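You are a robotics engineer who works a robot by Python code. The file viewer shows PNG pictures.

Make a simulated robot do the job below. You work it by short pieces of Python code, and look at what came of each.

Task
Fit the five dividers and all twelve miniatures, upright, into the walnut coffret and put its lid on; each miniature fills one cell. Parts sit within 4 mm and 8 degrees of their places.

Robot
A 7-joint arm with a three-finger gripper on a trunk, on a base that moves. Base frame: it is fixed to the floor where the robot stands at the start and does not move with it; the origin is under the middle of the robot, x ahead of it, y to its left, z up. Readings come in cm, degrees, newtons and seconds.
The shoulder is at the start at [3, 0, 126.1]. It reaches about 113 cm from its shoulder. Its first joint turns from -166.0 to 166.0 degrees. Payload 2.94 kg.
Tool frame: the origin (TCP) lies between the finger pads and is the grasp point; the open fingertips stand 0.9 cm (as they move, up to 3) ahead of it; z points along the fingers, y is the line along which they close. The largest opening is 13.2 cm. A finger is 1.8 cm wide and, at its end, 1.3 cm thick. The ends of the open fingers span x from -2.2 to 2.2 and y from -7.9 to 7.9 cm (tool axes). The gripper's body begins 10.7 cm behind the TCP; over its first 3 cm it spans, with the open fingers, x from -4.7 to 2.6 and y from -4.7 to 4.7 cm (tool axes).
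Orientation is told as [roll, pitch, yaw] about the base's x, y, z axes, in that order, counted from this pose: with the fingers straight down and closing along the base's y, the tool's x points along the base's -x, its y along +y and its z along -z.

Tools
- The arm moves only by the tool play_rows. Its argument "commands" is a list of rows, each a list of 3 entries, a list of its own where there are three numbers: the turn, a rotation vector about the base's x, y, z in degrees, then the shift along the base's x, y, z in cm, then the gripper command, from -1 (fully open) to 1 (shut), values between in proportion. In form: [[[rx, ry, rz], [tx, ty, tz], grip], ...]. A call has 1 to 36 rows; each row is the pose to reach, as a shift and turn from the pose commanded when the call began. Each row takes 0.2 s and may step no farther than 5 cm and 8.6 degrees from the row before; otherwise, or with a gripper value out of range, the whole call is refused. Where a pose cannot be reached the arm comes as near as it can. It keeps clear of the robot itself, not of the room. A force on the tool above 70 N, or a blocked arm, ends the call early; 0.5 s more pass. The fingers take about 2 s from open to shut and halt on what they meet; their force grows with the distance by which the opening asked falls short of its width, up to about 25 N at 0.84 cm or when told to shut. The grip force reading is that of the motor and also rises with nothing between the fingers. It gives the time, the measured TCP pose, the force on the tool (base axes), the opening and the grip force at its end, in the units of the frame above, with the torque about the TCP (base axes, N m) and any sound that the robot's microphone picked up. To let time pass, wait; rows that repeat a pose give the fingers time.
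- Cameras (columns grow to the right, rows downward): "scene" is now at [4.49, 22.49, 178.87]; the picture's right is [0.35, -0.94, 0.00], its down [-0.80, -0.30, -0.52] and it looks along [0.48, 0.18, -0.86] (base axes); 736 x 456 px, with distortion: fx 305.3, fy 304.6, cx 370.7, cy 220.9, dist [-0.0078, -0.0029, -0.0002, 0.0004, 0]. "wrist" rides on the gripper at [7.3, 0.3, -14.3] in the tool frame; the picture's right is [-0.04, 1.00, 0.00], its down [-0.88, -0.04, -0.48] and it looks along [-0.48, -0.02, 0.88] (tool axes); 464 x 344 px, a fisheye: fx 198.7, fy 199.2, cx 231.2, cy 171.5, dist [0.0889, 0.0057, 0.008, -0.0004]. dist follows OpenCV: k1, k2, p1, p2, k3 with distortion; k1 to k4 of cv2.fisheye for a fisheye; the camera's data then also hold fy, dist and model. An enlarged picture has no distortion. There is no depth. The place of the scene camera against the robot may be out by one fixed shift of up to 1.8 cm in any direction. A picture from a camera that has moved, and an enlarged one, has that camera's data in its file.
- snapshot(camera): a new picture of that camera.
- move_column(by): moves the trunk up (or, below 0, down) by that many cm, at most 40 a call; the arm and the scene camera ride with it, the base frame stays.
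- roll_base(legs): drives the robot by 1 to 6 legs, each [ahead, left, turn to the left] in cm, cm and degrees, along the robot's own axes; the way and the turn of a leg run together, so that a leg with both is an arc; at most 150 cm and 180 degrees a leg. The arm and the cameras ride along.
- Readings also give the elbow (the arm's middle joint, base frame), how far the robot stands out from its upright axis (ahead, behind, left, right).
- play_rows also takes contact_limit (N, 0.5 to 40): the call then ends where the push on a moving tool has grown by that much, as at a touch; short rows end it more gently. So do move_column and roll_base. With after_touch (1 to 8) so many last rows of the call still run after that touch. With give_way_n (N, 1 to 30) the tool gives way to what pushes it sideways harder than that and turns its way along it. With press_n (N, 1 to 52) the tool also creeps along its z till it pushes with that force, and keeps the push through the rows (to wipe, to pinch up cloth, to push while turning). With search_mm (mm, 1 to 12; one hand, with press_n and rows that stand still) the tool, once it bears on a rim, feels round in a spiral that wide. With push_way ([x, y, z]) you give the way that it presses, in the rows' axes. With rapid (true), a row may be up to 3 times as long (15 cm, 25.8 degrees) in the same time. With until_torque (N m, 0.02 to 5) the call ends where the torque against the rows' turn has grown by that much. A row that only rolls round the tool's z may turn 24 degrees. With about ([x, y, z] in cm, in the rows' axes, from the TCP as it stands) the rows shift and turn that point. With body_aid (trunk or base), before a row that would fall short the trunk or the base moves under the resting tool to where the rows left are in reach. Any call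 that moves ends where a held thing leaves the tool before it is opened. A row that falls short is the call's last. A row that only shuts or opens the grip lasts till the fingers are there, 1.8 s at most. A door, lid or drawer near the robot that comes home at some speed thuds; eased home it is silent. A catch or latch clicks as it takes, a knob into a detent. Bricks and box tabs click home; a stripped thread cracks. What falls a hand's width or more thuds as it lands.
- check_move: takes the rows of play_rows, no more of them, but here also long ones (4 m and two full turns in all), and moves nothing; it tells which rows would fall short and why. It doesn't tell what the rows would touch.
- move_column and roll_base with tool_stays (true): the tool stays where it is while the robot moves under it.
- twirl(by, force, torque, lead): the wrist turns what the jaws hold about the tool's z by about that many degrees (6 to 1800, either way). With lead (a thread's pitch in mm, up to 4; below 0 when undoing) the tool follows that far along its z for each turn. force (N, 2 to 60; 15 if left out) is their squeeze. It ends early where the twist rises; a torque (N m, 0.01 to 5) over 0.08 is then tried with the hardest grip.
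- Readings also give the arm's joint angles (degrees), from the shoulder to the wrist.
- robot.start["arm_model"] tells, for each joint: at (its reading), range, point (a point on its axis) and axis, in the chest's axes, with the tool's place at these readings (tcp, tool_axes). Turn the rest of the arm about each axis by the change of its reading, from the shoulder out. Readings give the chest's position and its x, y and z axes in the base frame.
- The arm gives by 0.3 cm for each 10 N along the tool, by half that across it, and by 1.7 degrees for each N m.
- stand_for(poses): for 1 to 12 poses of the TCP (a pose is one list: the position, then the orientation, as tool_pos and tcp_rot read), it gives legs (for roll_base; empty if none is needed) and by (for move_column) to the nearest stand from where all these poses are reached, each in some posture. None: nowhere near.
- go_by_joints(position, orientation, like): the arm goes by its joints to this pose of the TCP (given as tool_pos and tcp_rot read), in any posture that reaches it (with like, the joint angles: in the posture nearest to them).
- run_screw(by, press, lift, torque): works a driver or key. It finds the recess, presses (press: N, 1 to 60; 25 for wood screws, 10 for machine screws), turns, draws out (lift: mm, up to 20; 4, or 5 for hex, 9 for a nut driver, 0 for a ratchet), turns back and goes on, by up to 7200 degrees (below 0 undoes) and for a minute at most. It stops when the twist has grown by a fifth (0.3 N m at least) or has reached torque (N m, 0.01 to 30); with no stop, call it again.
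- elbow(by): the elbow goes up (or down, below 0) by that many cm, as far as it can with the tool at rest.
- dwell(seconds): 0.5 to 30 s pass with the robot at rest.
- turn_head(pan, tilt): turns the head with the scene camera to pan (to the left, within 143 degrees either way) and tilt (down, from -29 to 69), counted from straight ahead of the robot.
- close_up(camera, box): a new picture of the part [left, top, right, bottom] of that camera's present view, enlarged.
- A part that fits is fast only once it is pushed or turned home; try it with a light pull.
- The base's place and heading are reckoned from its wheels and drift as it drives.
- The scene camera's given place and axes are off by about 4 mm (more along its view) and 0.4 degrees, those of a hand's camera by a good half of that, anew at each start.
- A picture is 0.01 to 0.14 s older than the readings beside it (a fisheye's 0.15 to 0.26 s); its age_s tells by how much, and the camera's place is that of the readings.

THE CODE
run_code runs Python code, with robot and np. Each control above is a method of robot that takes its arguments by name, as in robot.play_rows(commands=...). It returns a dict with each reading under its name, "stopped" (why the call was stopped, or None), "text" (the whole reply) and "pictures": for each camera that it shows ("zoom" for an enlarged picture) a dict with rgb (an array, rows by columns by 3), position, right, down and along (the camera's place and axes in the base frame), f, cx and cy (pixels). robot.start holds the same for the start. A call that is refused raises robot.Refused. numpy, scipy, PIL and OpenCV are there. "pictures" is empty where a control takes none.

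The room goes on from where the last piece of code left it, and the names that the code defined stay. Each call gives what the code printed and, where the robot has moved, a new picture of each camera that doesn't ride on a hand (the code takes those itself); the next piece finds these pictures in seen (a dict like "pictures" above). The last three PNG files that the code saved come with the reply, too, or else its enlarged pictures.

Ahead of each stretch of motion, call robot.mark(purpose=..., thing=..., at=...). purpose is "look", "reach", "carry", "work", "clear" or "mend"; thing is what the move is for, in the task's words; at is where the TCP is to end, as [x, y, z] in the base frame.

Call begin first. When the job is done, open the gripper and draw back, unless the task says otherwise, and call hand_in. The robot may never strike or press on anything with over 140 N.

Request:
begin()

```text
The code runs in /workdir/runs/start0.
time_s: 0.0
tool_pos: [10.36, 48.77, 112.26]
tcp_rot: [-0.1, 0.2, 0.0]
ft_force: [0.9, 0.5, -0.1]
torque: [0.0, -0.01, 0.03]
finger_gap: 13.18
grasp_force: 0.2
joint angles: [-81.5, 3.1, 28.4, 103.1, 0.0, 45.2, 81.5]
elbow: [5.76, 16.2, 165.23]
trunk travel left (down, up): [-32.5, 21.5]
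robot x, y, heading: [-0.1, 0.11, 0.4]
stands out: [27.0, 27.0, 57.6, 27.0]
chest position: [0.14, 0.57, 126.09]
chest axes: [[1.0, 0.0, -0.001], [0.0, 1.0, -0.0043], [0.001, 0.0043, 1.0]]
head pan, tilt: [20.4, 58.8]
at 0 s; pictures: scene
```

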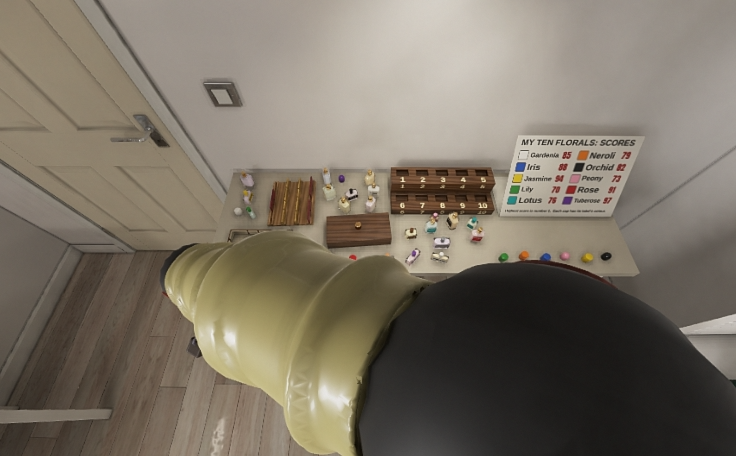

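```python
print(robot.start.keys())
for k,v in robot.start.items():
    if k!='pictures': print(k,v)
p=robot.start['pictures']
for k in p: print(k,{a:b for a,b in p[k].items() if a!='rgb'})
r=robot.close_up(camera='scene',box=[215,150,415,290])
print(r['text'])
r2=robot.snapshot(camera='wrist')
from PIL import Image
Image.fromarray(r['pictures']['zoom']['rgb']).save('z.png')
Image.fromarray(r2['pictures']['wrist']['rgb']).save('w.png')
print({a:b for a,b in r2['pictures']['wrist'].items() if a!='rgb'})
print({a:b for a,b in r['pictures']['zoom'].items() if a!='rgb'})
```

```text
dict_keys(['stopped', 'text', 'time_s', 'tool_pos', 'tcp_rot', 'ft_force', 'torque', 'finger_gap', 'grasp_force', 'joint angles', 'elbow', 'trunk travel left (down, up)', 'robot x, y, heading', 'stands out', 'chest position', 'chest axes', 'head pan, tilt', 'pictures', 'arm_model'])
stopped None
text time_s: 0.0
tool_pos: [10.36, 48.77, 112.26]
tcp_rot: [-0.1, 0.2, 0.0]
ft_force: [0.9, 0.5, -0.1]
torque: [0.0, -0.01, 0.03]
finger_gap: 13.18
grasp_force: 0.2
joint angles: [-81.5, 3.1, 28.4, 103.1, 0.0, 45.2, 81.5]
elbow: [5.76, 16.2, 165.23]
trunk travel left (down, up): [-32.5, 21.5]
robot x, y, heading: [-0.1, 0.11, 0.4]
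stands out: [27.0, 27.0, 57.6, 27.0]
chest position: [0.14, 0.57, 126.09]
chest axes: [[1.0, 0.0, -0.001], [0.0, 1.0, -0.0043], [0.001, 0.0043, 1.0]]
head pan, tilt: [20.4, 58.8]
time_s 0.0
tool_pos [10.36, 48.77, 112.26]
tcp_rot [-0.1, 0.2, 0.0]
ft_force [0.9, 0.5, -0.1]
torque [0.0, -0.01, 0.03]
finger_gap 13.18
grasp_force 0.2
joint angles [-81.5, 3.1, 28.4, 103.1, 0.0, 45.2, 81.5]
elbow [5.76, 16.2, 165.23]
trunk travel left (down, up) [-32.5, 21.5]
robot x, y, heading [-0.1, 0.11, 0.4]
stands out [27.0, 27.0, 57.6, 27.0]
chest position [0.14, 0.57, 126.09]
chest axes [[1.0, 0.0, -0.001], [0.0, 1.0, -0.0043], [0.001, 0.0043, 1.0]]
head pan, tilt [20.4, 58.8]
arm_model {'at': [-81.54, 3.11, 28.39, 103.12, 0.03, 45.19, 81.51], 'range': [[-164.0, 164.0], [-84.0, 118.0], [-26.0, 95.0], [2.0, 147.0], [-164.0, 164.0], [-115.0, 115.0], [-172.0, 172.0]], 'point': [[2.89, -0.47, -17.69], [2.87, -0.54, 0.11], [3.02, 0.56, 22.44], [5.25, 15.55, 39.4], [7.07, 27.76, 33.14], [10.03, 47.61, 13.51], [10.04, 47.66, 6.51]], 'axis': [[0.001, 0.0043, -1.0], [-0.9891, 0.1472, -0.0004], [-0.9891, 0.1472, -0.0004], [-0.9891, 0.1472, -0.0004], [0.1055, 0.7071, -0.6992], [-0.9891, 0.1476, 0.0], [0.0011, 0.0076, -1.0]], 'slides': [False, False, False, False, False, False, False], 'tcp': [10.06, 47.82, -13.29], 'tool_axes': [[-1.0, 0.0, -0.0011], [0.0, 1.0, 0.0076], [0.0011, 0.0076, -1.0]]}
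scene {'position': array([  4.49,  22.49, 178.87]), 'right': array([ 0.349 , -0.9371,  0.0037]), 'down': array([-0.8024, -0.3008, -0.5154]), 'along': array([ 0.4841,  0.1769, -0.8569]), 'f': 305.3, 'cx': 370.7, 'cy': 220.9, 'fy': 304.6, 'dist': array([-0.0078, -0.0029, -0.0002,  0.0004,  0.    ]), 'model': 'radial', 'age_s': 0.045}
wrist {'position': array([  3.17,  49.08, 126.53]), 'right': array([ 0.0444,  0.999 , -0.0016]), 'down': array([ 0.879 , -0.0383,  0.4753]), 'along': array([ 0.4747, -0.0226, -0.8798]), 'f': 198.7, 'cx': 231.2, 'cy': 171.5, 'fy': 199.2, 'dist': array([ 0.0889,  0.0057,  0.008 , -0.0004]), 'model': 'fisheye', 'age_s': 0.177}
3.23 times; it has an f, cx and cy of its own
{'position': array([  3.17,  49.08, 126.53]), 'right': array([ 0.0444,  0.999 , -0.0016]), 'down': array([ 0.879 , -0.0383,  0.4753]), 'along': array([ 0.4747, -0.0226, -0.8798]), 'f': 198.7, 'cx': 231.2, 'cy': 171.5, 'fy': 199.2, 'dist': array([ 0.0889,  0.0057,  0.008 , -0.0004]), 'model': 'fisheye', 'age_s': 0.177}
{'position': array([  4.49,  22.49, 178.87]), 'right': array([ 0.349 , -0.9371,  0.0037]), 'down': array([-0.8024, -0.3008, -0.5154]), 'along': array([ 0.4841,  0.1769, -0.8569]), 'f': 985.9, 'cx': 548.6, 'cy': 229.9, 'age_s': 0.045}
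at 0 s; pictures: z.png, w.png
```

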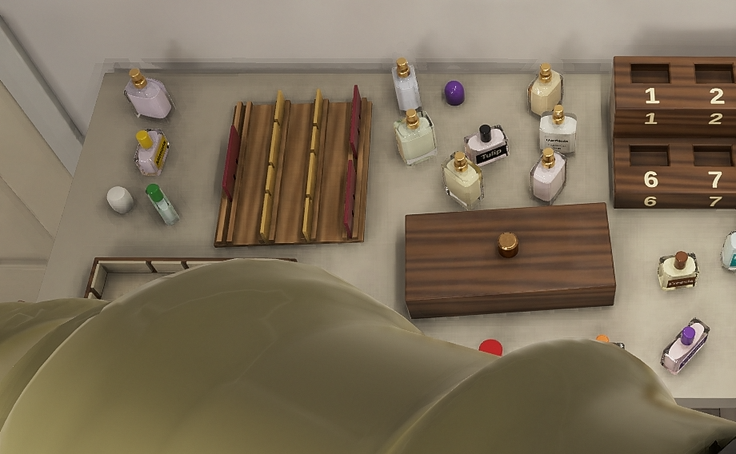

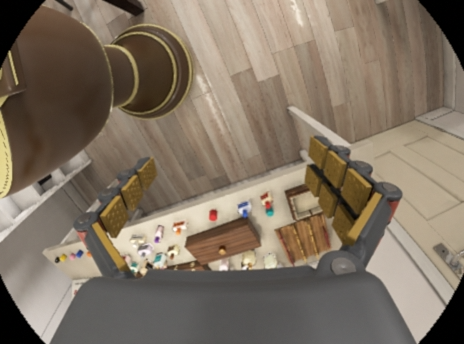

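```python
import cv2
def save(p,n): Image.fromarray(p['rgb']).save(n)
r=robot.close_up(camera='wrist',box=[220,170,350,280]); save(r['pictures']['zoom'],'a.png'); print(r['text'])
r=robot.close_up(camera='wrist',box=[120,180,250,290]); save(r['pictures']['zoom'],'b.png')
r=robot.close_up(camera='scene',box=[380,125,660,295]); save(r['pictures']['zoom'],'c.png')
```

```text
3.03 times; it has an f, cx and cy of its own
at 0 s; pictures: a.png, b.png, c.png
```

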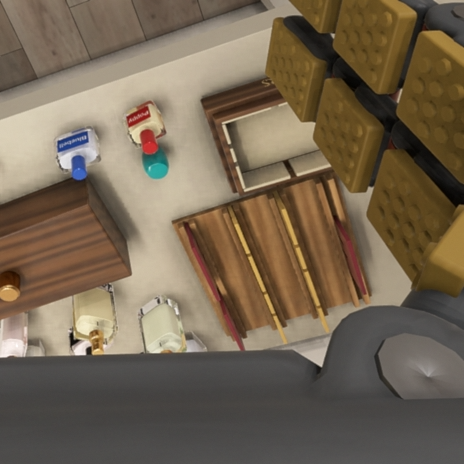

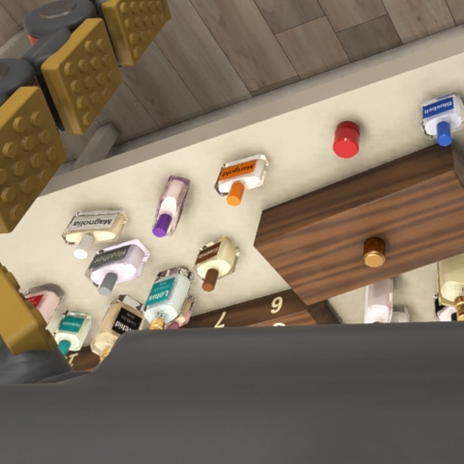

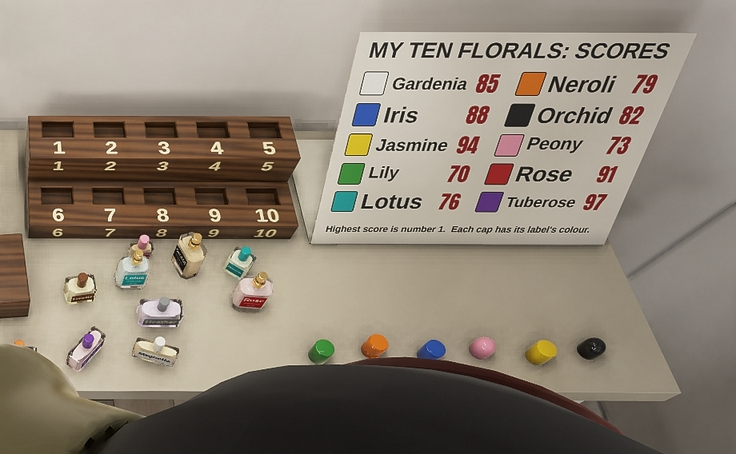

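```python
import json
from scipy.spatial.transform import Rotation as Rot
def ray(p,u,v):
    f=p['f']; fy=p.get('fy',f)
    if p.get('model')=='fisheye':
        K=np.array([[f,0,p['cx']],[0,fy,p['cy']],[0,0,1.]])
        x,y=cv2.fisheye.undistortPoints(np.array([[[u,v]]],float),K,np.array(p['dist'],float))[0,0]
    elif p.get('model')=='radial':
        K=np.array([[f,0,p['cx']],[0,fy,p['cy']],[0,0,1.]])
        x,y=cv2.undistortPoints(np.array([[[u,v]]],float),K,np.array(p['dist'],float))[0,0]
    else:
        x=(u-p['cx'])/f; y=(v-p['cy'])/fy
    d=np.array(p['along'])+x*np.array(p['right'])+y*np.array(p['down'])
    return np.array(p['position'],float),d/np.linalg.norm(d)
def onz(p,u,v,z):
    o,d=ray(p,u,v); return o+d*(z-o[2])/d[2]
def tri(*obs):
    A=np.zeros((3,3));b=np.zeros(3);R=[]
    for p,u,v in obs:
        o,d=ray(p,u,v);M=np.eye(3)-np.outer(d,d);A+=M;b+=M@o;R.append((o,M))
    x=np.linalg.solve(A,b)
    return x,[float(np.linalg.norm(M@(x-o))) for o,M in R]
def proj(p,X):
    X=np.atleast_2d(np.array(X,float))-np.array(p['position'])
    c=np.stack([X@p['right'],X@p['down'],X@p['along']],1)
    f=p['f']; fy=p.get('fy',f)
    K=np.array([[f,0,p['cx']],[0,fy,p['cy']],[0,0,1.]])
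    if p.get('model')=='fisheye':
        return cv2.fisheye.projectPoints(c[None],np.zeros(3),np.zeros(3),K,np.array(p['dist'],float))[0][0]
    if p.get('model')=='radial':
        return cv2.projectPoints(c,np.zeros(3),np.zeros(3),K,np.array(p['dist'],float))[0][:,0]
    return np.stack([p['cx']+f*c[:,0]/c[:,2],p['cy']+fy*c[:,1]/c[:,2]],1)
def zoom(cam,box,name=None):
    p=robot.close_up(camera=cam,box=[int(round(b)) for b in box])['pictures']['zoom']
    if name: save(p,name)
    return p
np.set_printoptions(precision=2,suppress=True,linewidth=150)
S0=zoom('scene',[215,150,415,290]); Wa=zoom('wrist',[220,170,350,280]); Wb=zoom('wrist',[120,180,250,290]); Sc=zoom('scene',[380,125,660,295])
print('knob',tri((S0,508,241),(Wb,375,259)))
print('red cap',tri((S0,490,347),(Wb,346,146)))
print('rack near right',tri((S0,364,241),(Wa,174,221)))
print('purple mini top',tri((S0,688,333),(Wb,160,231)))
print('freesia top',tri((S0,681,257),(Wb,208,286)))
print('coffret far right',tri((S0,297,260),(Wa,240,197)))
```

```text
knob (array([53.42, 44.65, 86.51]), [0.5967131508312269, 0.5967131508312188])
red cap (array([42.53, 42.51, 82.58]), [0.7677572890548223, 0.7677572890548187])
rack near right (array([51.36, 62.03, 79.59]), [0.559509959525723, 0.5595099595257286])
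purple mini top (array([50.31, 23.43, 85.08]), [0.5940064812073002, 0.5940064812073127])
freesia top (array([58.78, 26.6 , 85.08]), [0.6727436867321351, 0.6727436867321301])
coffret far right (array([45.35, 67.19, 82.37]), [0.22361309029801846, 0.22361309029804496])
at 0 s; pictures: 008_zoom.png, 009_zoom.png, 010_zoom.png
```

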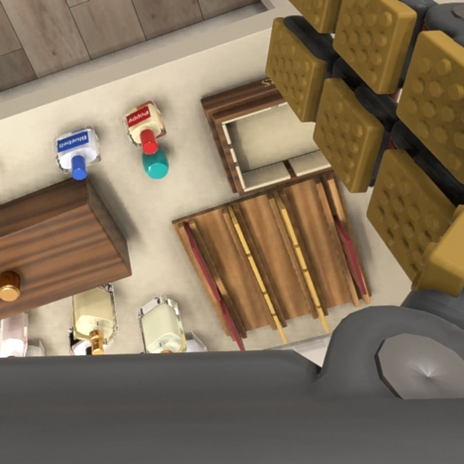

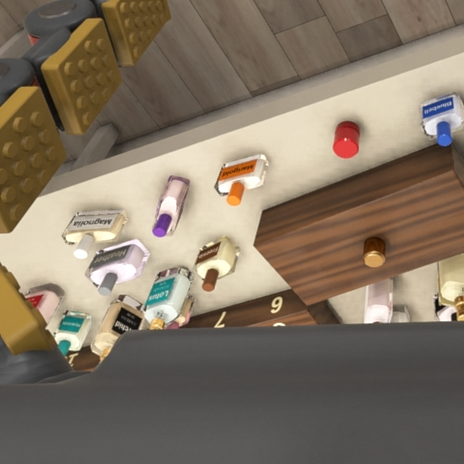

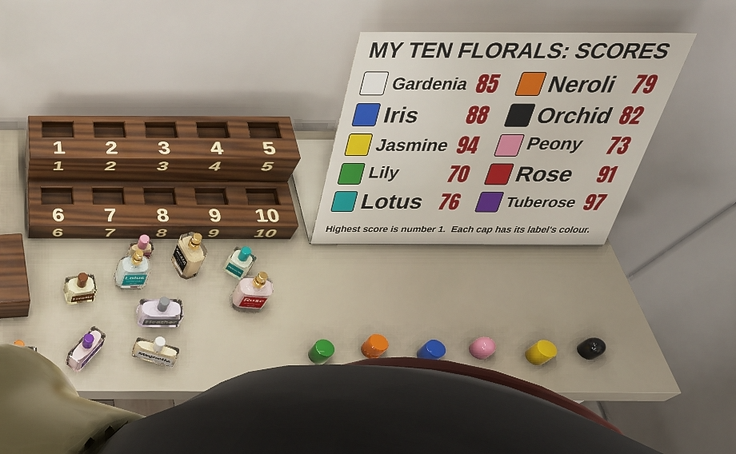

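```python
z=79
for n,(p,u,v) in dict(FR=(Sc,681,393),F1=(Sc,150,390),BL=(S0,108,72),B2=(S0,600,74),L=(S0,37,300),wf1=(Wa,0,105),wf2=(Wa,255,20),
   cofNR=(Wa,202,100),cofFL=(S0,95,258),yel=(S0,152,165),grn=(S0,168,215),tulip=(S0,487,158),teal=(Sc,237,270),rackFL=(S0,236,104),rackFR=(S0,372,100),rackNL=(S0,215,245),rackNR=(S0,364,243)).items():
    print(n,onz(p,u,v,z))
print(robot.stand_for(poses=[[40,78,90,0,0,20],[62,80,85,0,0,20],[66,10,85,0,0,20],[50,15,85,0,0,20],[55,90,85,0,0,20]]))
```

```text
FR [ 73.91 -52.41  79.  ]
F1 [49.49 14.07 79.  ]
BL [ 63.26 105.35  79.  ]
B2 [85.55 45.11 79.  ]
L [31.92 94.07 79.  ]
wf1 [35.77 44.08 79.  ]
wf2 [27.7  67.23 79.  ]
cofNR [36.02 63.29 79.  ]
cofFL [38.87 91.05 79.  ]
yel [52.52 91.98 79.  ]
grn [46.94 86.27 79.  ]
tulip [67.96 53.86 79.  ]
teal [71.97  6.7  79.  ]
rackFL [64.48 87.09 79.  ]
rackFR [71.18 71.11 79.  ]
rackNL [45.28 78.92 79.  ]
rackNR [51.64 62.74 79.  ]
{'stopped': None, 'text': 'legs: [[22.5, 30.0, 0.0]]\nby: 0.0', 'legs': [[22.5, 30.0, 0.0]], 'by': 0.0, 'pictures': {}}
at 0 s; pictures: scene
```

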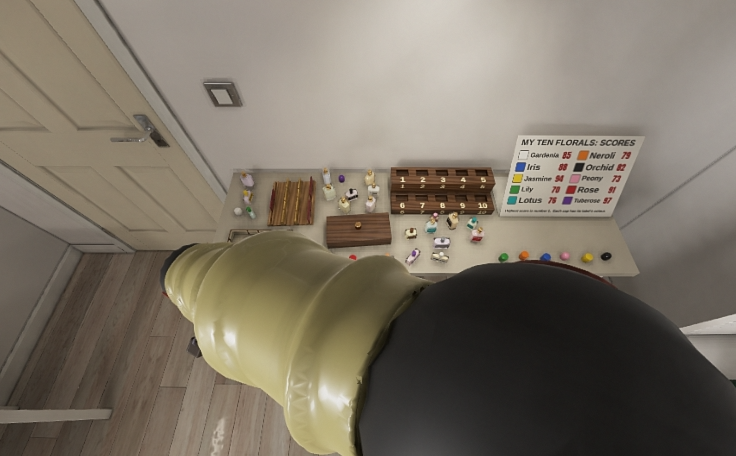

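```python
A1=zoom('scene',[395,200,495,275],'a.png')
A2=zoom('scene',[225,165,325,240],'b.png')
A3=zoom('scene',[310,160,410,235],'c.png')
print(A1['rgb'].shape,A1['f'])
```

```text
(454, 736, 3) 1842.3
at 0 s; pictures: a.png, b.png, c.png
```

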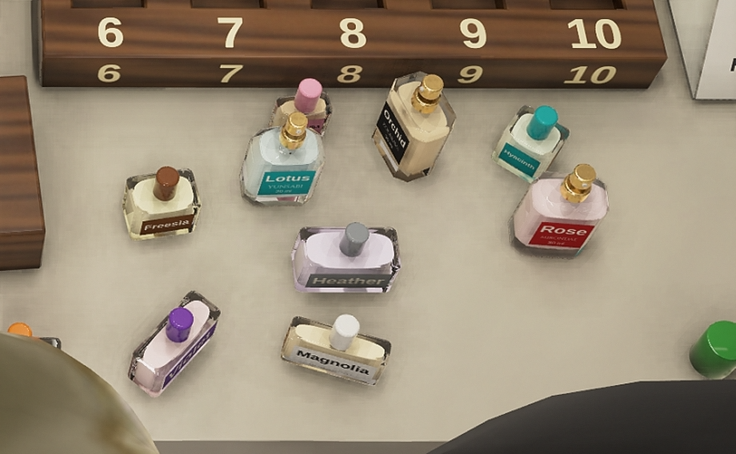

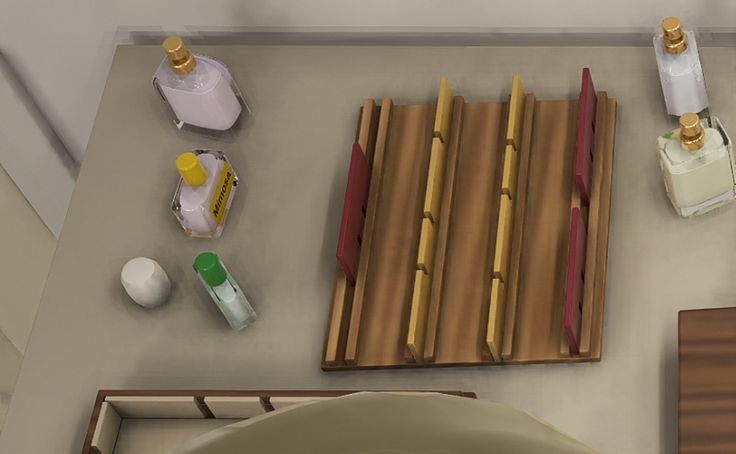

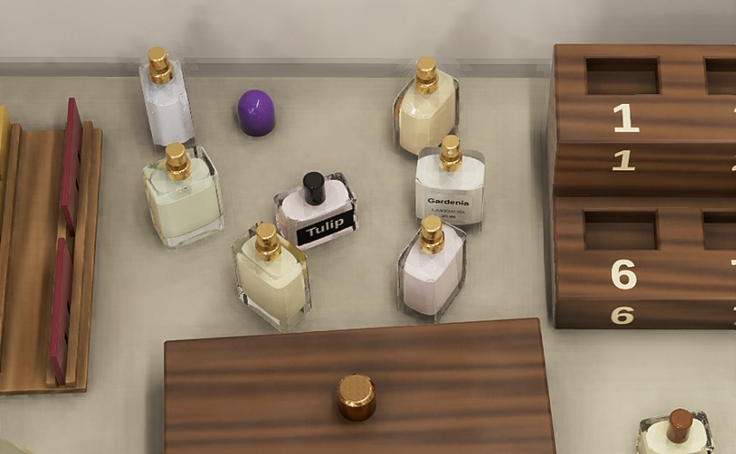

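```python
robot.mark(purpose='reach',thing='dividers and walnut coffret',at=[-13,83,112])
r=robot.roll_base(legs=[[17.5,34.3,35]])
print(r['text'])
```

```text
time_s: 2.9
tool_pos: [-15.29, 83.31, 112.08]
tcp_rot: [-0.2, 0.1, 36.4]
ft_force: [0.2, 0.2, -0.3]
torque: [-0.03, 0.02, -0.03]
finger_gap: 13.18
grasp_force: 0.0
joint angles: [-81.5, 3.3, 28.4, 103.0, 0.1, 45.3, 81.4]
elbow: [0.25, 54.12, 165.24]
trunk travel left (down, up): [-32.5, 21.5]
robot x, y, heading: [5.19, 37.64, 36.4]
stands out: [27.0, 29.1, 57.8, 27.0]
chest position: [5.1, 38.32, 126.04]
chest axes: [[0.8049, 0.5935, -0.0012], [-0.5934, 0.8049, -0.0051], [-0.002, 0.0048, 1.0]]
head pan, tilt: [20.4, 58.8]
at 3 s; pictures: scene
```

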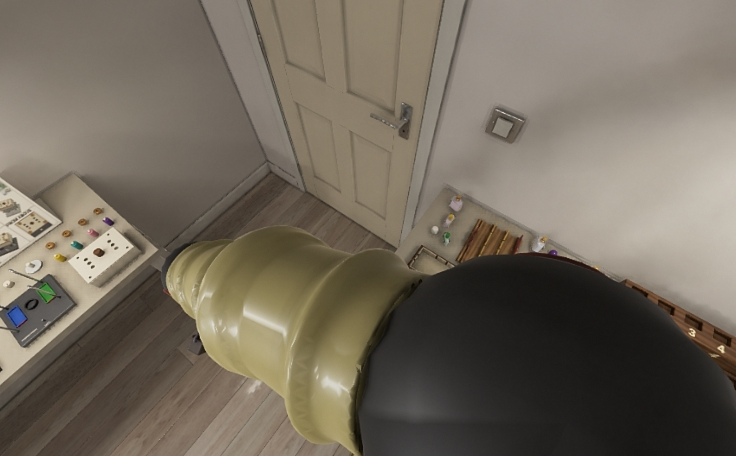

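```python
from scipy.spatial.transform import Slerp
TH=20.2
def Rz(a): return Rot.from_euler('z',a,degrees=True).as_matrix()
RT=Rz(TH)
def B(u,v=None,z=None):
    x=np.array([u,v,z],float) if v is not None else np.array(u,float)
    return x@RT.T
def T(x): return np.array(x,float)@RT
R0=np.diag([-1.,1,-1])
def ori(yaw,roll=0,pitch=0):   # yaw, roll, pitch in table frame
    return Rot.from_matrix(RT)*Rot.from_euler('xyz',[roll,pitch,yaw],degrees=True)
st={'last':r}
st['P']=np.array(r['tool_pos'],float); st['R']=Rot.from_euler('xyz',r['tcp_rot'],degrees=True); st['g']=-1.
def meas(r=None):
    r=r or st['last']; return np.array(r['tool_pos'],float),Rot.from_euler('xyz',r['tcp_rot'],degrees=True)
def resync():
    st['P'],st['R']=meas()
def brief(r):
    P,R=meas(r); e=(Rot.from_matrix(RT).inv()*R).as_euler('xyz',degrees=True)
    extra=[l for l in r['text'].split('\n') if not any(l.startswith(k) for k in ['time_s','tool_pos','tcp_rot','ft_force','torque','finger_gap','grasp_force','joint angles','elbow','trunk','robot x','stands','chest','head pan'])]
    print('t',r['time_s'],'T',T(P),'rpy',e,'err',T(P-st['P']),'F',T(r['ft_force']),'M',T(r['torque']),'gap',r['finger_gap'],'gf',r['grasp_force'],'q',r['joint angles'],'STOP' if r['stopped'] else '',r['stopped'] or '',extra)
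def plan(wps,v=4.0,w=7.5,blend=3.0,ease=True,hold=0,minrows=1):
    # wps: list of (pos table frame, Rot or None, grip or None); smooth path through them
    Ps=[st['P']];Rs=[st['R']];Gs=[st['g']]
    for p,R,g in wps:
        Ps.append(B(p) if p is not None else Ps[-1]);Rs.append(R if R is not None else Rs[-1]);Gs.append(g if g is not None else Gs[-1])
    rv=[np.zeros(3)]
    # yaw-unwrapped euler interpolation
    Es=[Rs[0].as_euler('xyz',degrees=True)]
    for R in Rs[1:]:
        e=R.as_euler('xyz',degrees=True); e[2]=Es[-1][2]+(e[2]-Es[-1][2]+180)%360-180; Es.append(e)
    X=np.array([np.r_[p,e,g] for p,e,g in zip(Ps,Es,Gs)])
    def cost(d): return np.maximum(np.maximum(np.linalg.norm(d[...,:3],axis=-1)/v,np.linalg.norm(d[...,3:6],axis=-1)/w),1e-6)
    pts=[X[0]]
    for i in range(1,len(X)-1):
        a,b=X[i-1]-X[i],X[i+1]-X[i]
        la,lb=np.linalg.norm(a[:3]),np.linalg.norm(b[:3])
        fa=min(0.5,blend/max(la,1e-6)); fb=min(0.5,blend/max(lb,1e-6))
        A,C=X[i]+a*fa,X[i]+b*fb
        for t in np.linspace(0,1,12): pts.append((1-t)**2*A+2*t*(1-t)*X[i]+t*t*C)
    pts.append(X[-1]); pts=np.array(pts)
    s=np.r_[0,np.cumsum(cost(np.diff(pts,axis=0)))]; L=s[-1]
    if ease:
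        n=max(minrows,int(np.ceil(L+ (2 if L>1.5 else 1 if L>0.4 else 0))))
        wt=np.ones(n)
        if n>=4: wt[0]=.45;wt[-1]=.25;wt[-2]=.6;wt[1]=.85
        elif n>=2: wt[-1]=.5
        while L*wt.max()/wt.sum()>1.0: wt=np.insert(wt,len(wt)//2,1.)
    else: wt=np.ones(max(minrows,int(np.ceil(L-1e-6))))
    ss=np.cumsum(wt)/wt.sum()*L
    out=np.stack([np.interp(ss,s,pts[:,k]) for k in range(7)],1)
    out[-1]=X[-1]
    out=np.vstack([out]+[out[-1:]]*hold)
    return out
def rows_of(out):
    rows=[]
    for x in out:
        R=Rot.from_euler('xyz',x[3:6],degrees=True)
        rows.append([[float(a) for a in np.round((R*st['R'].inv()).as_rotvec(degrees=True),3)],[float(a) for a in np.round(x[:3]-st['P'],3)],float(np.clip(x[6],-1,1))])
    return rows
def run(out,quiet=False,**kw):
    while len(out):
        k=len(out) if len(out)<=36 else 36
        ch,out=out[:k],out[k:]
        r=robot.play_rows(commands=rows_of(ch),**kw); st['last']=r
        st['P']=ch[-1,:3].copy(); st['R']=Rot.from_euler('xyz',ch[-1,3:6],degrees=True); st['g']=float(ch[-1,6])
        if not quiet or r['stopped']: brief(r)
        if r['stopped']:
            resync(); break
    return r
def go(wps,kw={},**k): return run(plan(wps,**k),**kw)
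def chk(wps,**k):
    o=plan(wps,**k)
    if len(o)>36: o=o[np.linspace(0,len(o)-1,36).astype(int)]
    print(len(o),robot.check_move(commands=rows_of(o))['text'])
def mark(purpose,thing,at): robot.mark(purpose=purpose,thing=thing,at=[float(a) for a in np.round(B(at),1)])
print(T(st['P']), T([5.19,37.64,0]))
wps=[([42,72,108],ori(8),None),([57,57,100],ori(0),None)]
chk(wps,blend=12)
```

```text
[ 14.42  83.47 112.08] [17.87 33.53  0.  ]
16 every row is in reach
at 3 s; pictures: scene
```

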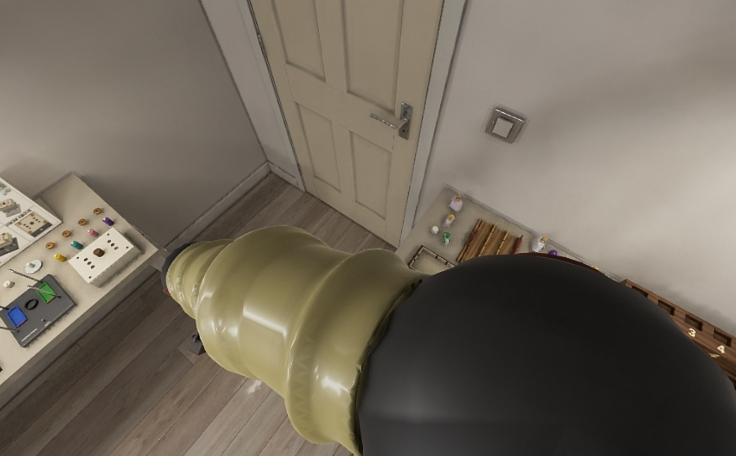

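```python
wps=[([44,73,108],ori(8),None),([64,57,98],ori(0),None)]
mark('reach','long divider',[64,57,98])
r=go(wps,blend=14)
r=robot.turn_head(pan=-25,tilt=60); st['last']=r; brief(r)
W1=robot.snapshot(camera='wrist')['pictures']['wrist']; save(W1,'w.png')
```

```text
t 6.8 T [64.04 56.83 97.98] rpy [0.1 0.  0.2] err [ 0.04 -0.17 -0.02] F [-0.41  0.04  0.3 ] M [0.01 0.03 0.03] gap 13.18 gf 0.0 q [-11.2, 12.1, 37.3, 101.9, 0.3, 28.4, 26.8]   ["joints allow a turn about the tool's z of: [140.0, -200.0]"]
t 8.3 T [64.06 56.88 98.  ] rpy [ 0.1  0.1 -0.2] err [ 0.06 -0.12  0.  ] F [-0.6   0.11  0.2 ] M [-0.02  0.05  0.02] gap 13.18 gf 0.1 q [-11.2, 12.2, 37.3, 101.8, 0.3, 28.5, 27.3]   []
at 8 s; pictures: scene, w.png
```

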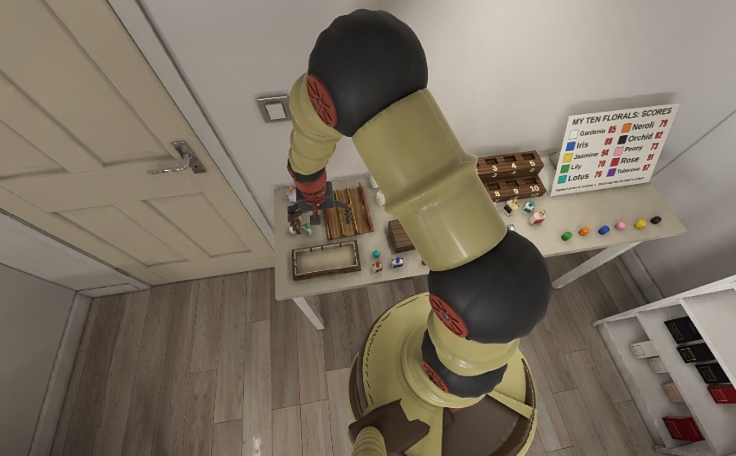

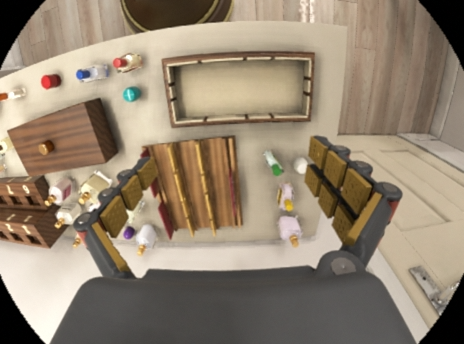

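```python
C1=zoom('wrist',[155,10,325,180],'a.png')
K1=zoom('wrist',[135,125,255,245],'b.png')
SC1=zoom('scene',[280,225,380,295],'c.png')
print(C1['rgb'].shape,C1['f'],K1['f'],SC1['f'])
print({a:b for a,b in C1.items() if a!='rgb'})
```

```text
(464, 464, 3) 430.9 706.3 1971.8
{'position': array([ 33.65,  73.15, 112.38]), 'right': array([-0.3 ,  0.95,  0.  ]), 'down': array([0.84, 0.27, 0.47]), 'along': array([ 0.45,  0.14, -0.88]), 'f': 430.9, 'cx': 205.2, 'cy': 444.0, 'age_s': 0.188}
at 8 s; pictures: a.png, b.png, c.png
```

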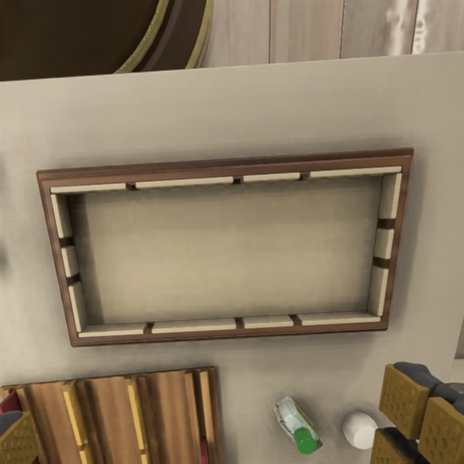

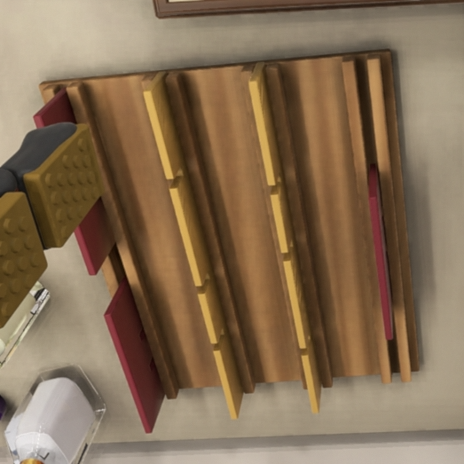

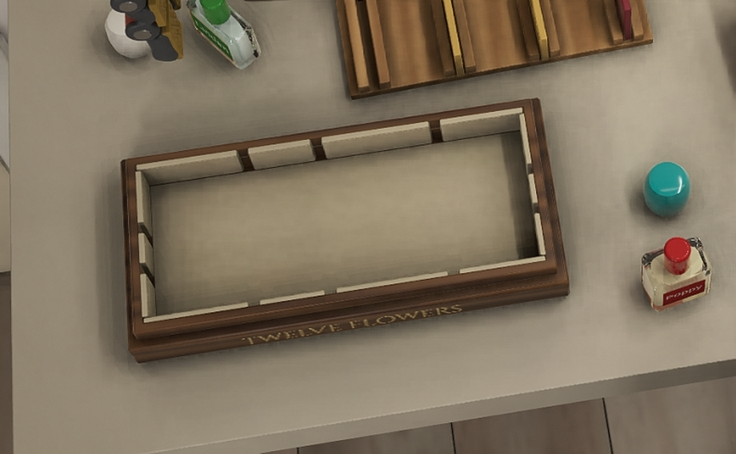

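```python
import time
views={}
def tiles(cam,box,size=None):
    if cam=='wrist': sx=sy=size or 72
    else: sx,sy=(116,70)
    l,t,r_,b=box
    nx=max(1,int(np.ceil((r_-l-sx)/(sx*0.8)))+1); ny=max(1,int(np.ceil((b-t-sy)/(sy*0.8)))+1)
    xs=np.linspace(l,r_-sx,nx) if nx>1 else [(l+r_-sx)/2]; ys=np.linspace(t,b-sy,ny) if ny>1 else [(t+b-sy)/2]
    W,H=(464,344) if cam=='wrist' else (736,456)
    out=[]
    for y in ys:
        for x in xs:
            x=min(max(x,0),W-sx); y=min(max(y,0),H-sy)
            out.append(zoom(cam,[x,y,x+sx,y+sy]))
    return out
def grab(name,cam,boxes):
    s=robot.snapshot(camera=cam)['pictures'][cam]
    ts=[]
    for b in boxes: ts+=tiles(cam,b)
    P,R=meas()
    views[name]=dict(full=s,tiles=ts,cam=cam,P=P,R=R,gap=st['last']['finger_gap'])
    return views[name]
def camT(v):  # camera pose in table frame: origin, matrix with columns right, down, along
    s=v['full']; o=T(s['position']); M=np.stack([T(s['right']),T(s['down']),T(s['along'])],1)
    U,_,Vt=np.linalg.svd(M); M=U@Vt
    if 'fix' in v: o,M=v['fix']
    elif v['cam'] in CAL:
        d,rv=CAL[v['cam']]; o=o+M@d; M=M@Rot.from_rotvec(rv,degrees=True).as_matrix()
    return o,M
CAL={}
def sample(v,c):  # c: (...,3) directions in camera axes
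    sh=c.shape[:-1]; s=v['full']
    x=(c[...,0]/c[...,2]).astype(np.float32); y=(c[...,1]/c[...,2]).astype(np.float32)
    if v['cam']=='wrist':
        rr=np.hypot(x,y)+1e-9; th=np.arctan(rr); k=s['dist']; td=th*(1+k[0]*th**2+k[1]*th**4+k[2]*th**6+k[3]*th**8); xd=x*td/rr; yd=y*td/rr
    else:
        r2=x*x+y*y; k=s['dist']; xd=x*(1+k[0]*r2+k[1]*r2*r2); yd=y*(1+k[0]*r2+k[1]*r2*r2)
    img=cv2.remap(s['rgb'],(s['cx']+s['f']*xd).astype(np.float32),(s['cy']+s['fy']*yd).astype(np.float32),cv2.INTER_CUBIC)
    best=np.zeros(sh)
    for t in v['tiles']:
        h,w=t['rgb'].shape[:2]; U=t['cx']+t['f']*x; V=t['cy']+t['f']*y
        m=np.minimum(np.minimum(U,w-1-U),np.minimum(V,h-1-V)); sc=np.where(m>1,t['f']*np.minimum(m/40,1)+m*0.01,0)
        sel=sc>best
        if sel.any():
            im=cv2.remap(t['rgb'],U.astype(np.float32),V.astype(np.float32),cv2.INTER_CUBIC); img[sel]=im[sel]; best=np.maximum(best,sc)
    return img
def ortho(v,u0,u1,v0,v1,z,ppc=40,name=None,grid=True,pts=None):
    # top view in table frame as the robot sees it: u up, v to the left
    v=views[v] if isinstance(v,str) else v
    us=u1-(np.arange(int((u1-u0)*ppc)))/ppc; vs=v1-(np.arange(int((v1-v0)*ppc)))/ppc
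    X=np.stack(np.broadcast_arrays(us[:,None],vs[None,:],z),-1).astype(float)
    o,M=camT(v); img=sample(v,(X-o)@M).copy()
    if grid:
        for a in range(int(np.ceil(u0)),int(u1)+1):
            y=int(round((u1-a)*ppc)); cv2.line(img,(0,y),(8,y),(255,0,0),1)
            if ppc>=30 or a%2==0: cv2.putText(img,str(a),(10,y+4),0,0.4,(255,0,0),1)
            for b in range(int(np.ceil(v0)),int(v1)+1): cv2.circle(img,(int(round((v1-b)*ppc)),y),1,(0,0,255),-1)
        for b in range(int(np.ceil(v0)),int(v1)+1):
            x=int(round((v1-b)*ppc)); cv2.line(img,(x,0),(x,8),(255,0,0),1)
            if ppc>=30 or b%2==0: cv2.putText(img,str(b),(x-8,20),0,0.4,(255,0,0),1)
    if name: Image.fromarray(img).save(name)
    return img
t0=time.time()
grab('w1','wrist',[[150,40,325,135],[135,130,310,250],[70,45,150,110]])
print(time.time()-t0,len(views['w1']['tiles']),[t['f'] for t in views['w1']['tiles']])
grab('s1','scene',[[280,175,420,290]])
print(time.time()-t0)
print('cof corner',*[ (T(x),e) for x,e in [tri((C1,52,189),(SC1,545,259)),tri((C1,401,167),(SC1,143,322)),tri((C1,380,321),(SC1,136,165)),tri((C1,78,337),(SC1,522,108))]],sep='\n')
ortho('w1',52,70,43,72,82.7,name='a.png');
ortho('w1',66,92,38,62,82.7,ppc=35,name='b.png');
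```

```text
10.245750665664673 14 [990.7, 1047.3, 967.5, 1081.9, 1133.2, 1057.1, 1166.8, 1256.1, 1211.6, 1123.5, 1213.5, 1173.7, 754.4, 790.7]
14.29789662361145
cof corner
(array([55.41, 48.68, 85.11]), [0.12146743799691911, 0.12146743799694261])
(array([55.32, 68.46, 84.23]), [0.496905055547983, 0.4969050555479874])
(array([63.93, 68.59, 84.07]), [0.5660898440213539, 0.5660898440213233])
(array([63.39, 48.82, 86.05]), [0.23815982970967237, 0.23815982970968066])
at 8 s; pictures: a.png, b.png
```

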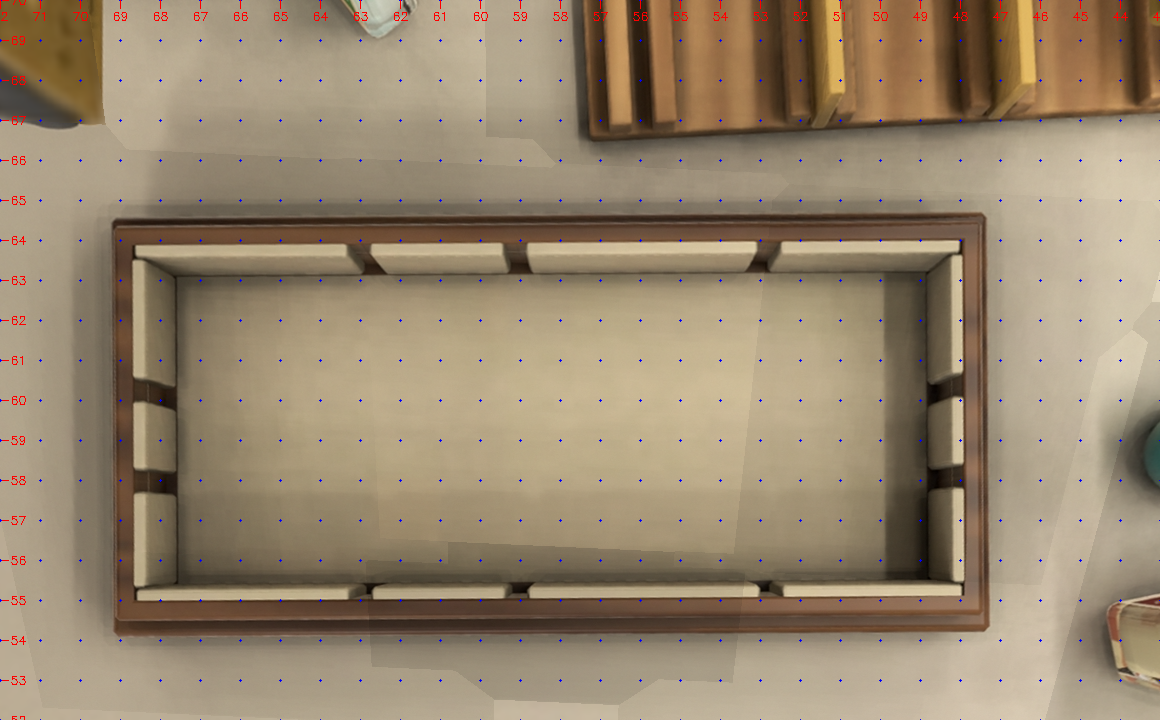

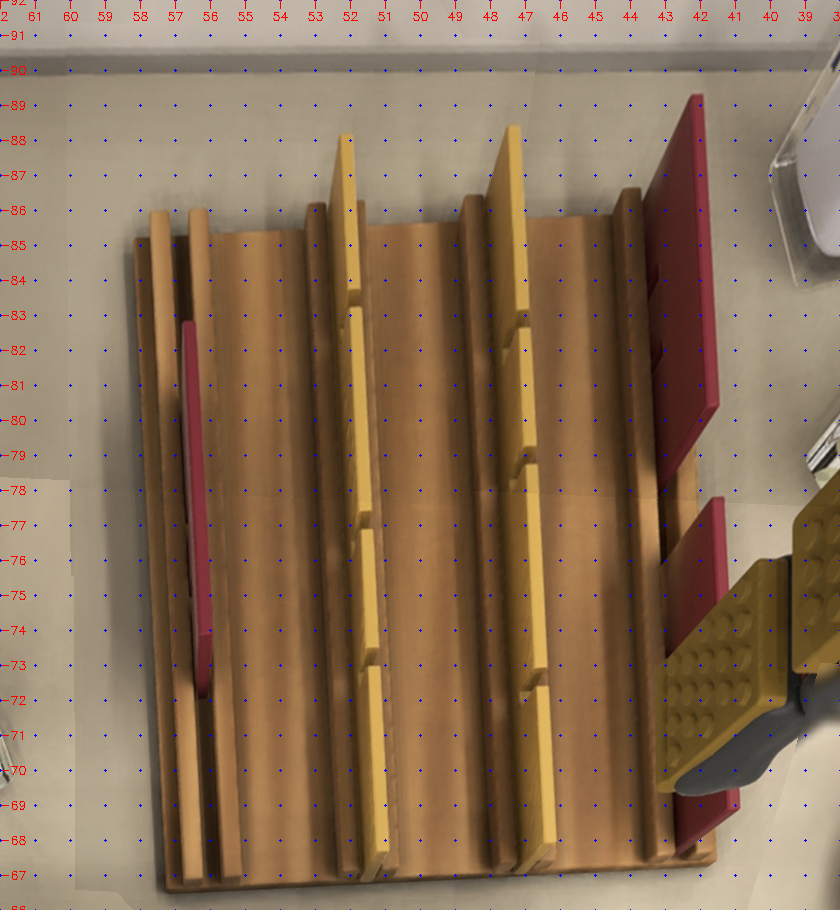

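```python
def G(w): return 1-2*w/13.2
mark('reach','first long divider',[77.5,51.6,93])
r=go([([77.5,51.6,93],ori(2),G(2.6))],v=2.2)
brief(r)
W2=robot.snapshot(camera='wrist'); save(W2['pictures']['wrist'],'w.png'); print(W2['text'])
```

```text
t 11.1 T [77.44 51.16 93.16] rpy [0.2 0.1 1.9] err [-0.06 -0.44  0.16] F [-0.07 -0.19 -0.5 ] M [ 0.03 -0.   -0.01] gap 2.6 gf 0.1 q [-0.3, 27.9, 33.9, 85.2, 0.3, 32.8, 14.4]   ["joints allow a turn about the tool's z of: [150.0, -180.0]"]
t 11.1 T [77.44 51.16 93.16] rpy [0.2 0.1 1.9] err [-0.06 -0.44  0.16] F [-0.07 -0.19 -0.5 ] M [ 0.03 -0.   -0.01] gap 2.6 gf 0.1 q [-0.3, 27.9, 33.9, 85.2, 0.3, 32.8, 14.4]   ["joints allow a turn about the tool's z of: [150.0, -180.0]"]
taken
at 11 s; pictures: scene, w.png
```

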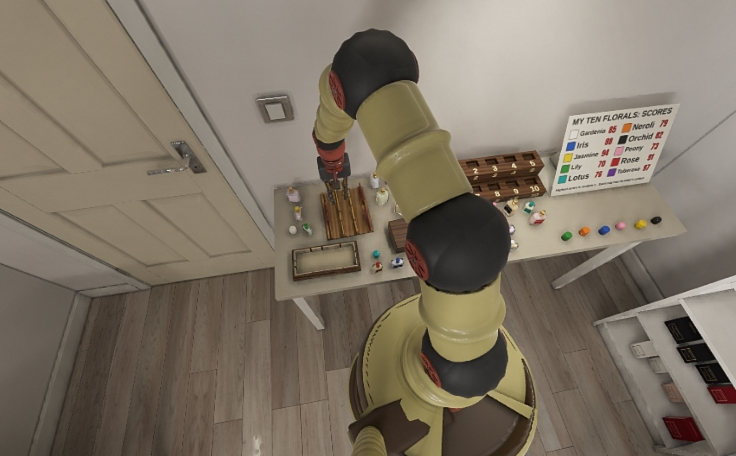

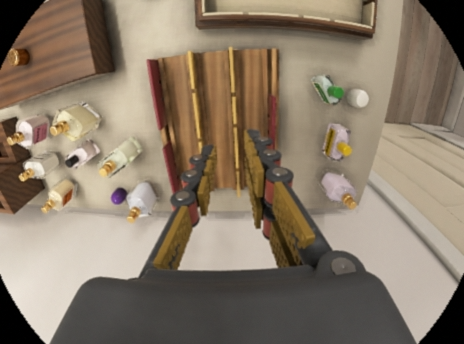

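```python
print(W2.keys())
grab('w2','wrist',[[135,35,295,215],[185,0,385,50],[300,65,375,170],[55,100,140,180]])
grab('s2','scene',[[280,150,420,290]])
for n in ['w1','w2']:
    v=views[n]; o,M=camT(v); Rt=RT.T@v['R'].as_matrix()@R0
    print(n,o,'cam in tool',Rt.T@(o-T(v['P'])), (Rt.T@M).round(4).tolist())
ortho('w2',60,92,38,62,82.7,ppc=32,name='a.png');
p=zoom('wrist',[185,110,295,220],'b.png')
p=zoom('scene',[300,160,380,215],'c.png')
```

```text
dict_keys(['stopped', 'text', 'taken', 'pictures'])
w1 [ 56.84  57.03 112.38] cam in tool [  7.25   0.15 -14.37] [[-0.0425, -0.879, -0.4749], [0.9991, -0.0374, -0.0203], [0.0001, -0.4753, 0.8798]]
w2 [ 70.23  51.21 107.56] cam in tool [  7.22   0.34 -14.39] [[-0.0454, -0.8793, -0.4742], [0.999, -0.0387, -0.0238], [0.0026, -0.4748, 0.8801]]
at 11 s; pictures: a.png, b.png, c.png
```

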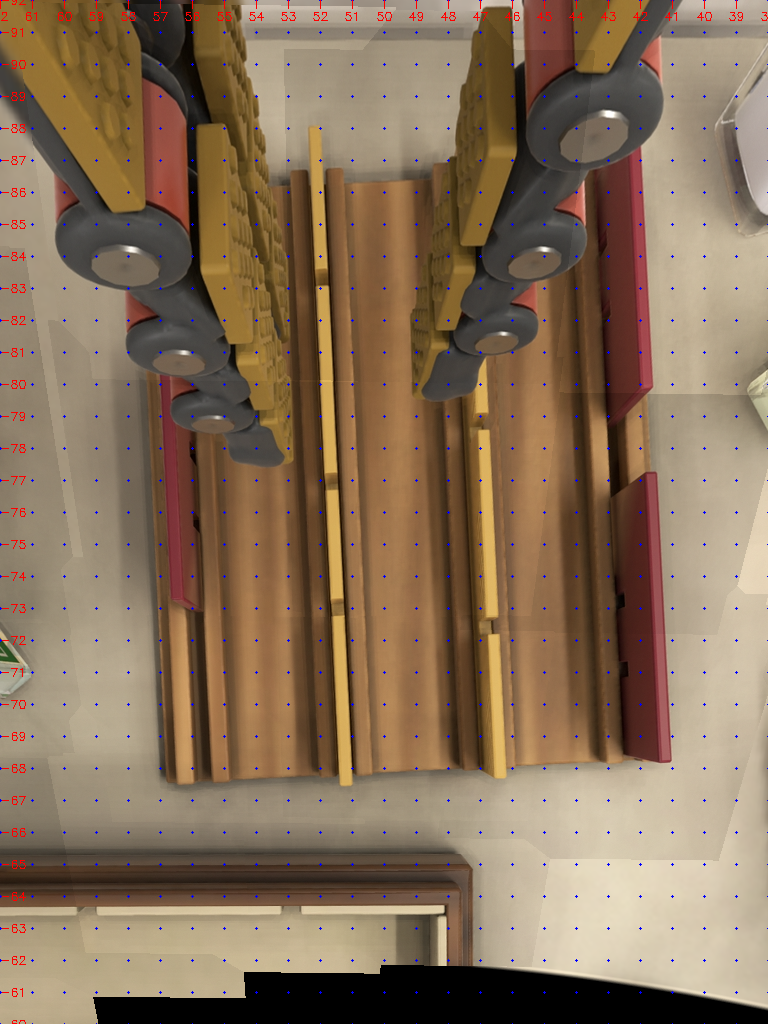

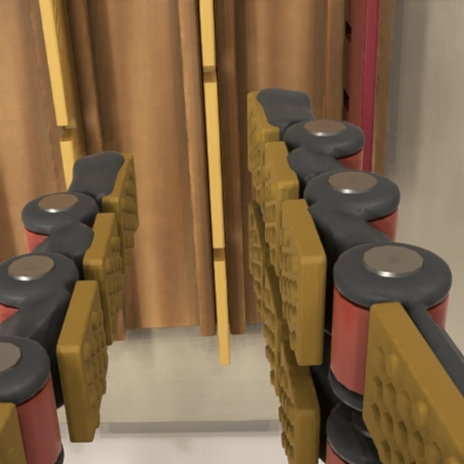

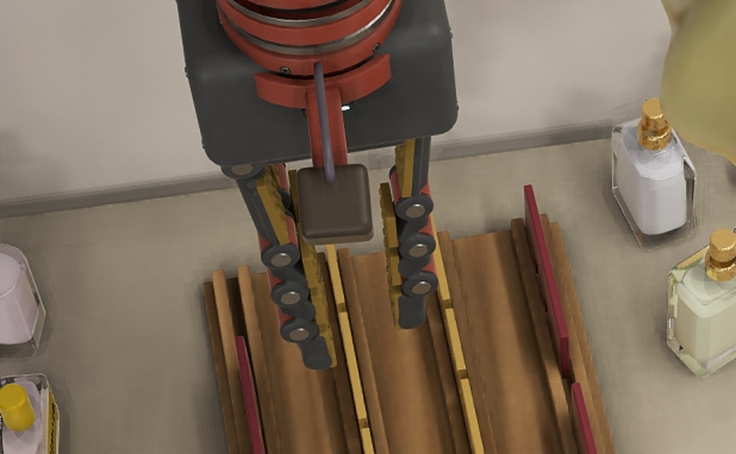

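```python
def side(ims,name,axis=1):
    h=max(i.shape[1-axis] for i in ims); 
    pad=lambda i: np.pad(i,[(0,h-i.shape[0] if axis==1 else 4),(0,4 if axis==1 else h-i.shape[1]),(0,0)],constant_values=255)
    im=np.concatenate([pad(i) for i in ims],axis)
    if name: Image.fromarray(im).save(name)
    return im
side([ortho('w1',54,65,66,70,83.3,ppc=80),ortho('w1',54,65,47,51,83.3,ppc=80),ortho('w2',60,66,47,54,83.3,ppc=80)],'a.png')
side([side([ortho(n,86,89,45.5,53.5,83,ppc=80),ortho(n,66.5,74,45.5,53.5,83,ppc=80)],None,0) for n in ['w1','w2']],'b.png')
side([ortho(n,62,65.5,47,70,83.3,ppc=60) for n in ['w1','w2']]+[ortho('w1',53.5,57,47,70,83.3,ppc=60)],'c.png',0);
```

```text
at 11 s; pictures: a.png, b.png, c.png
```

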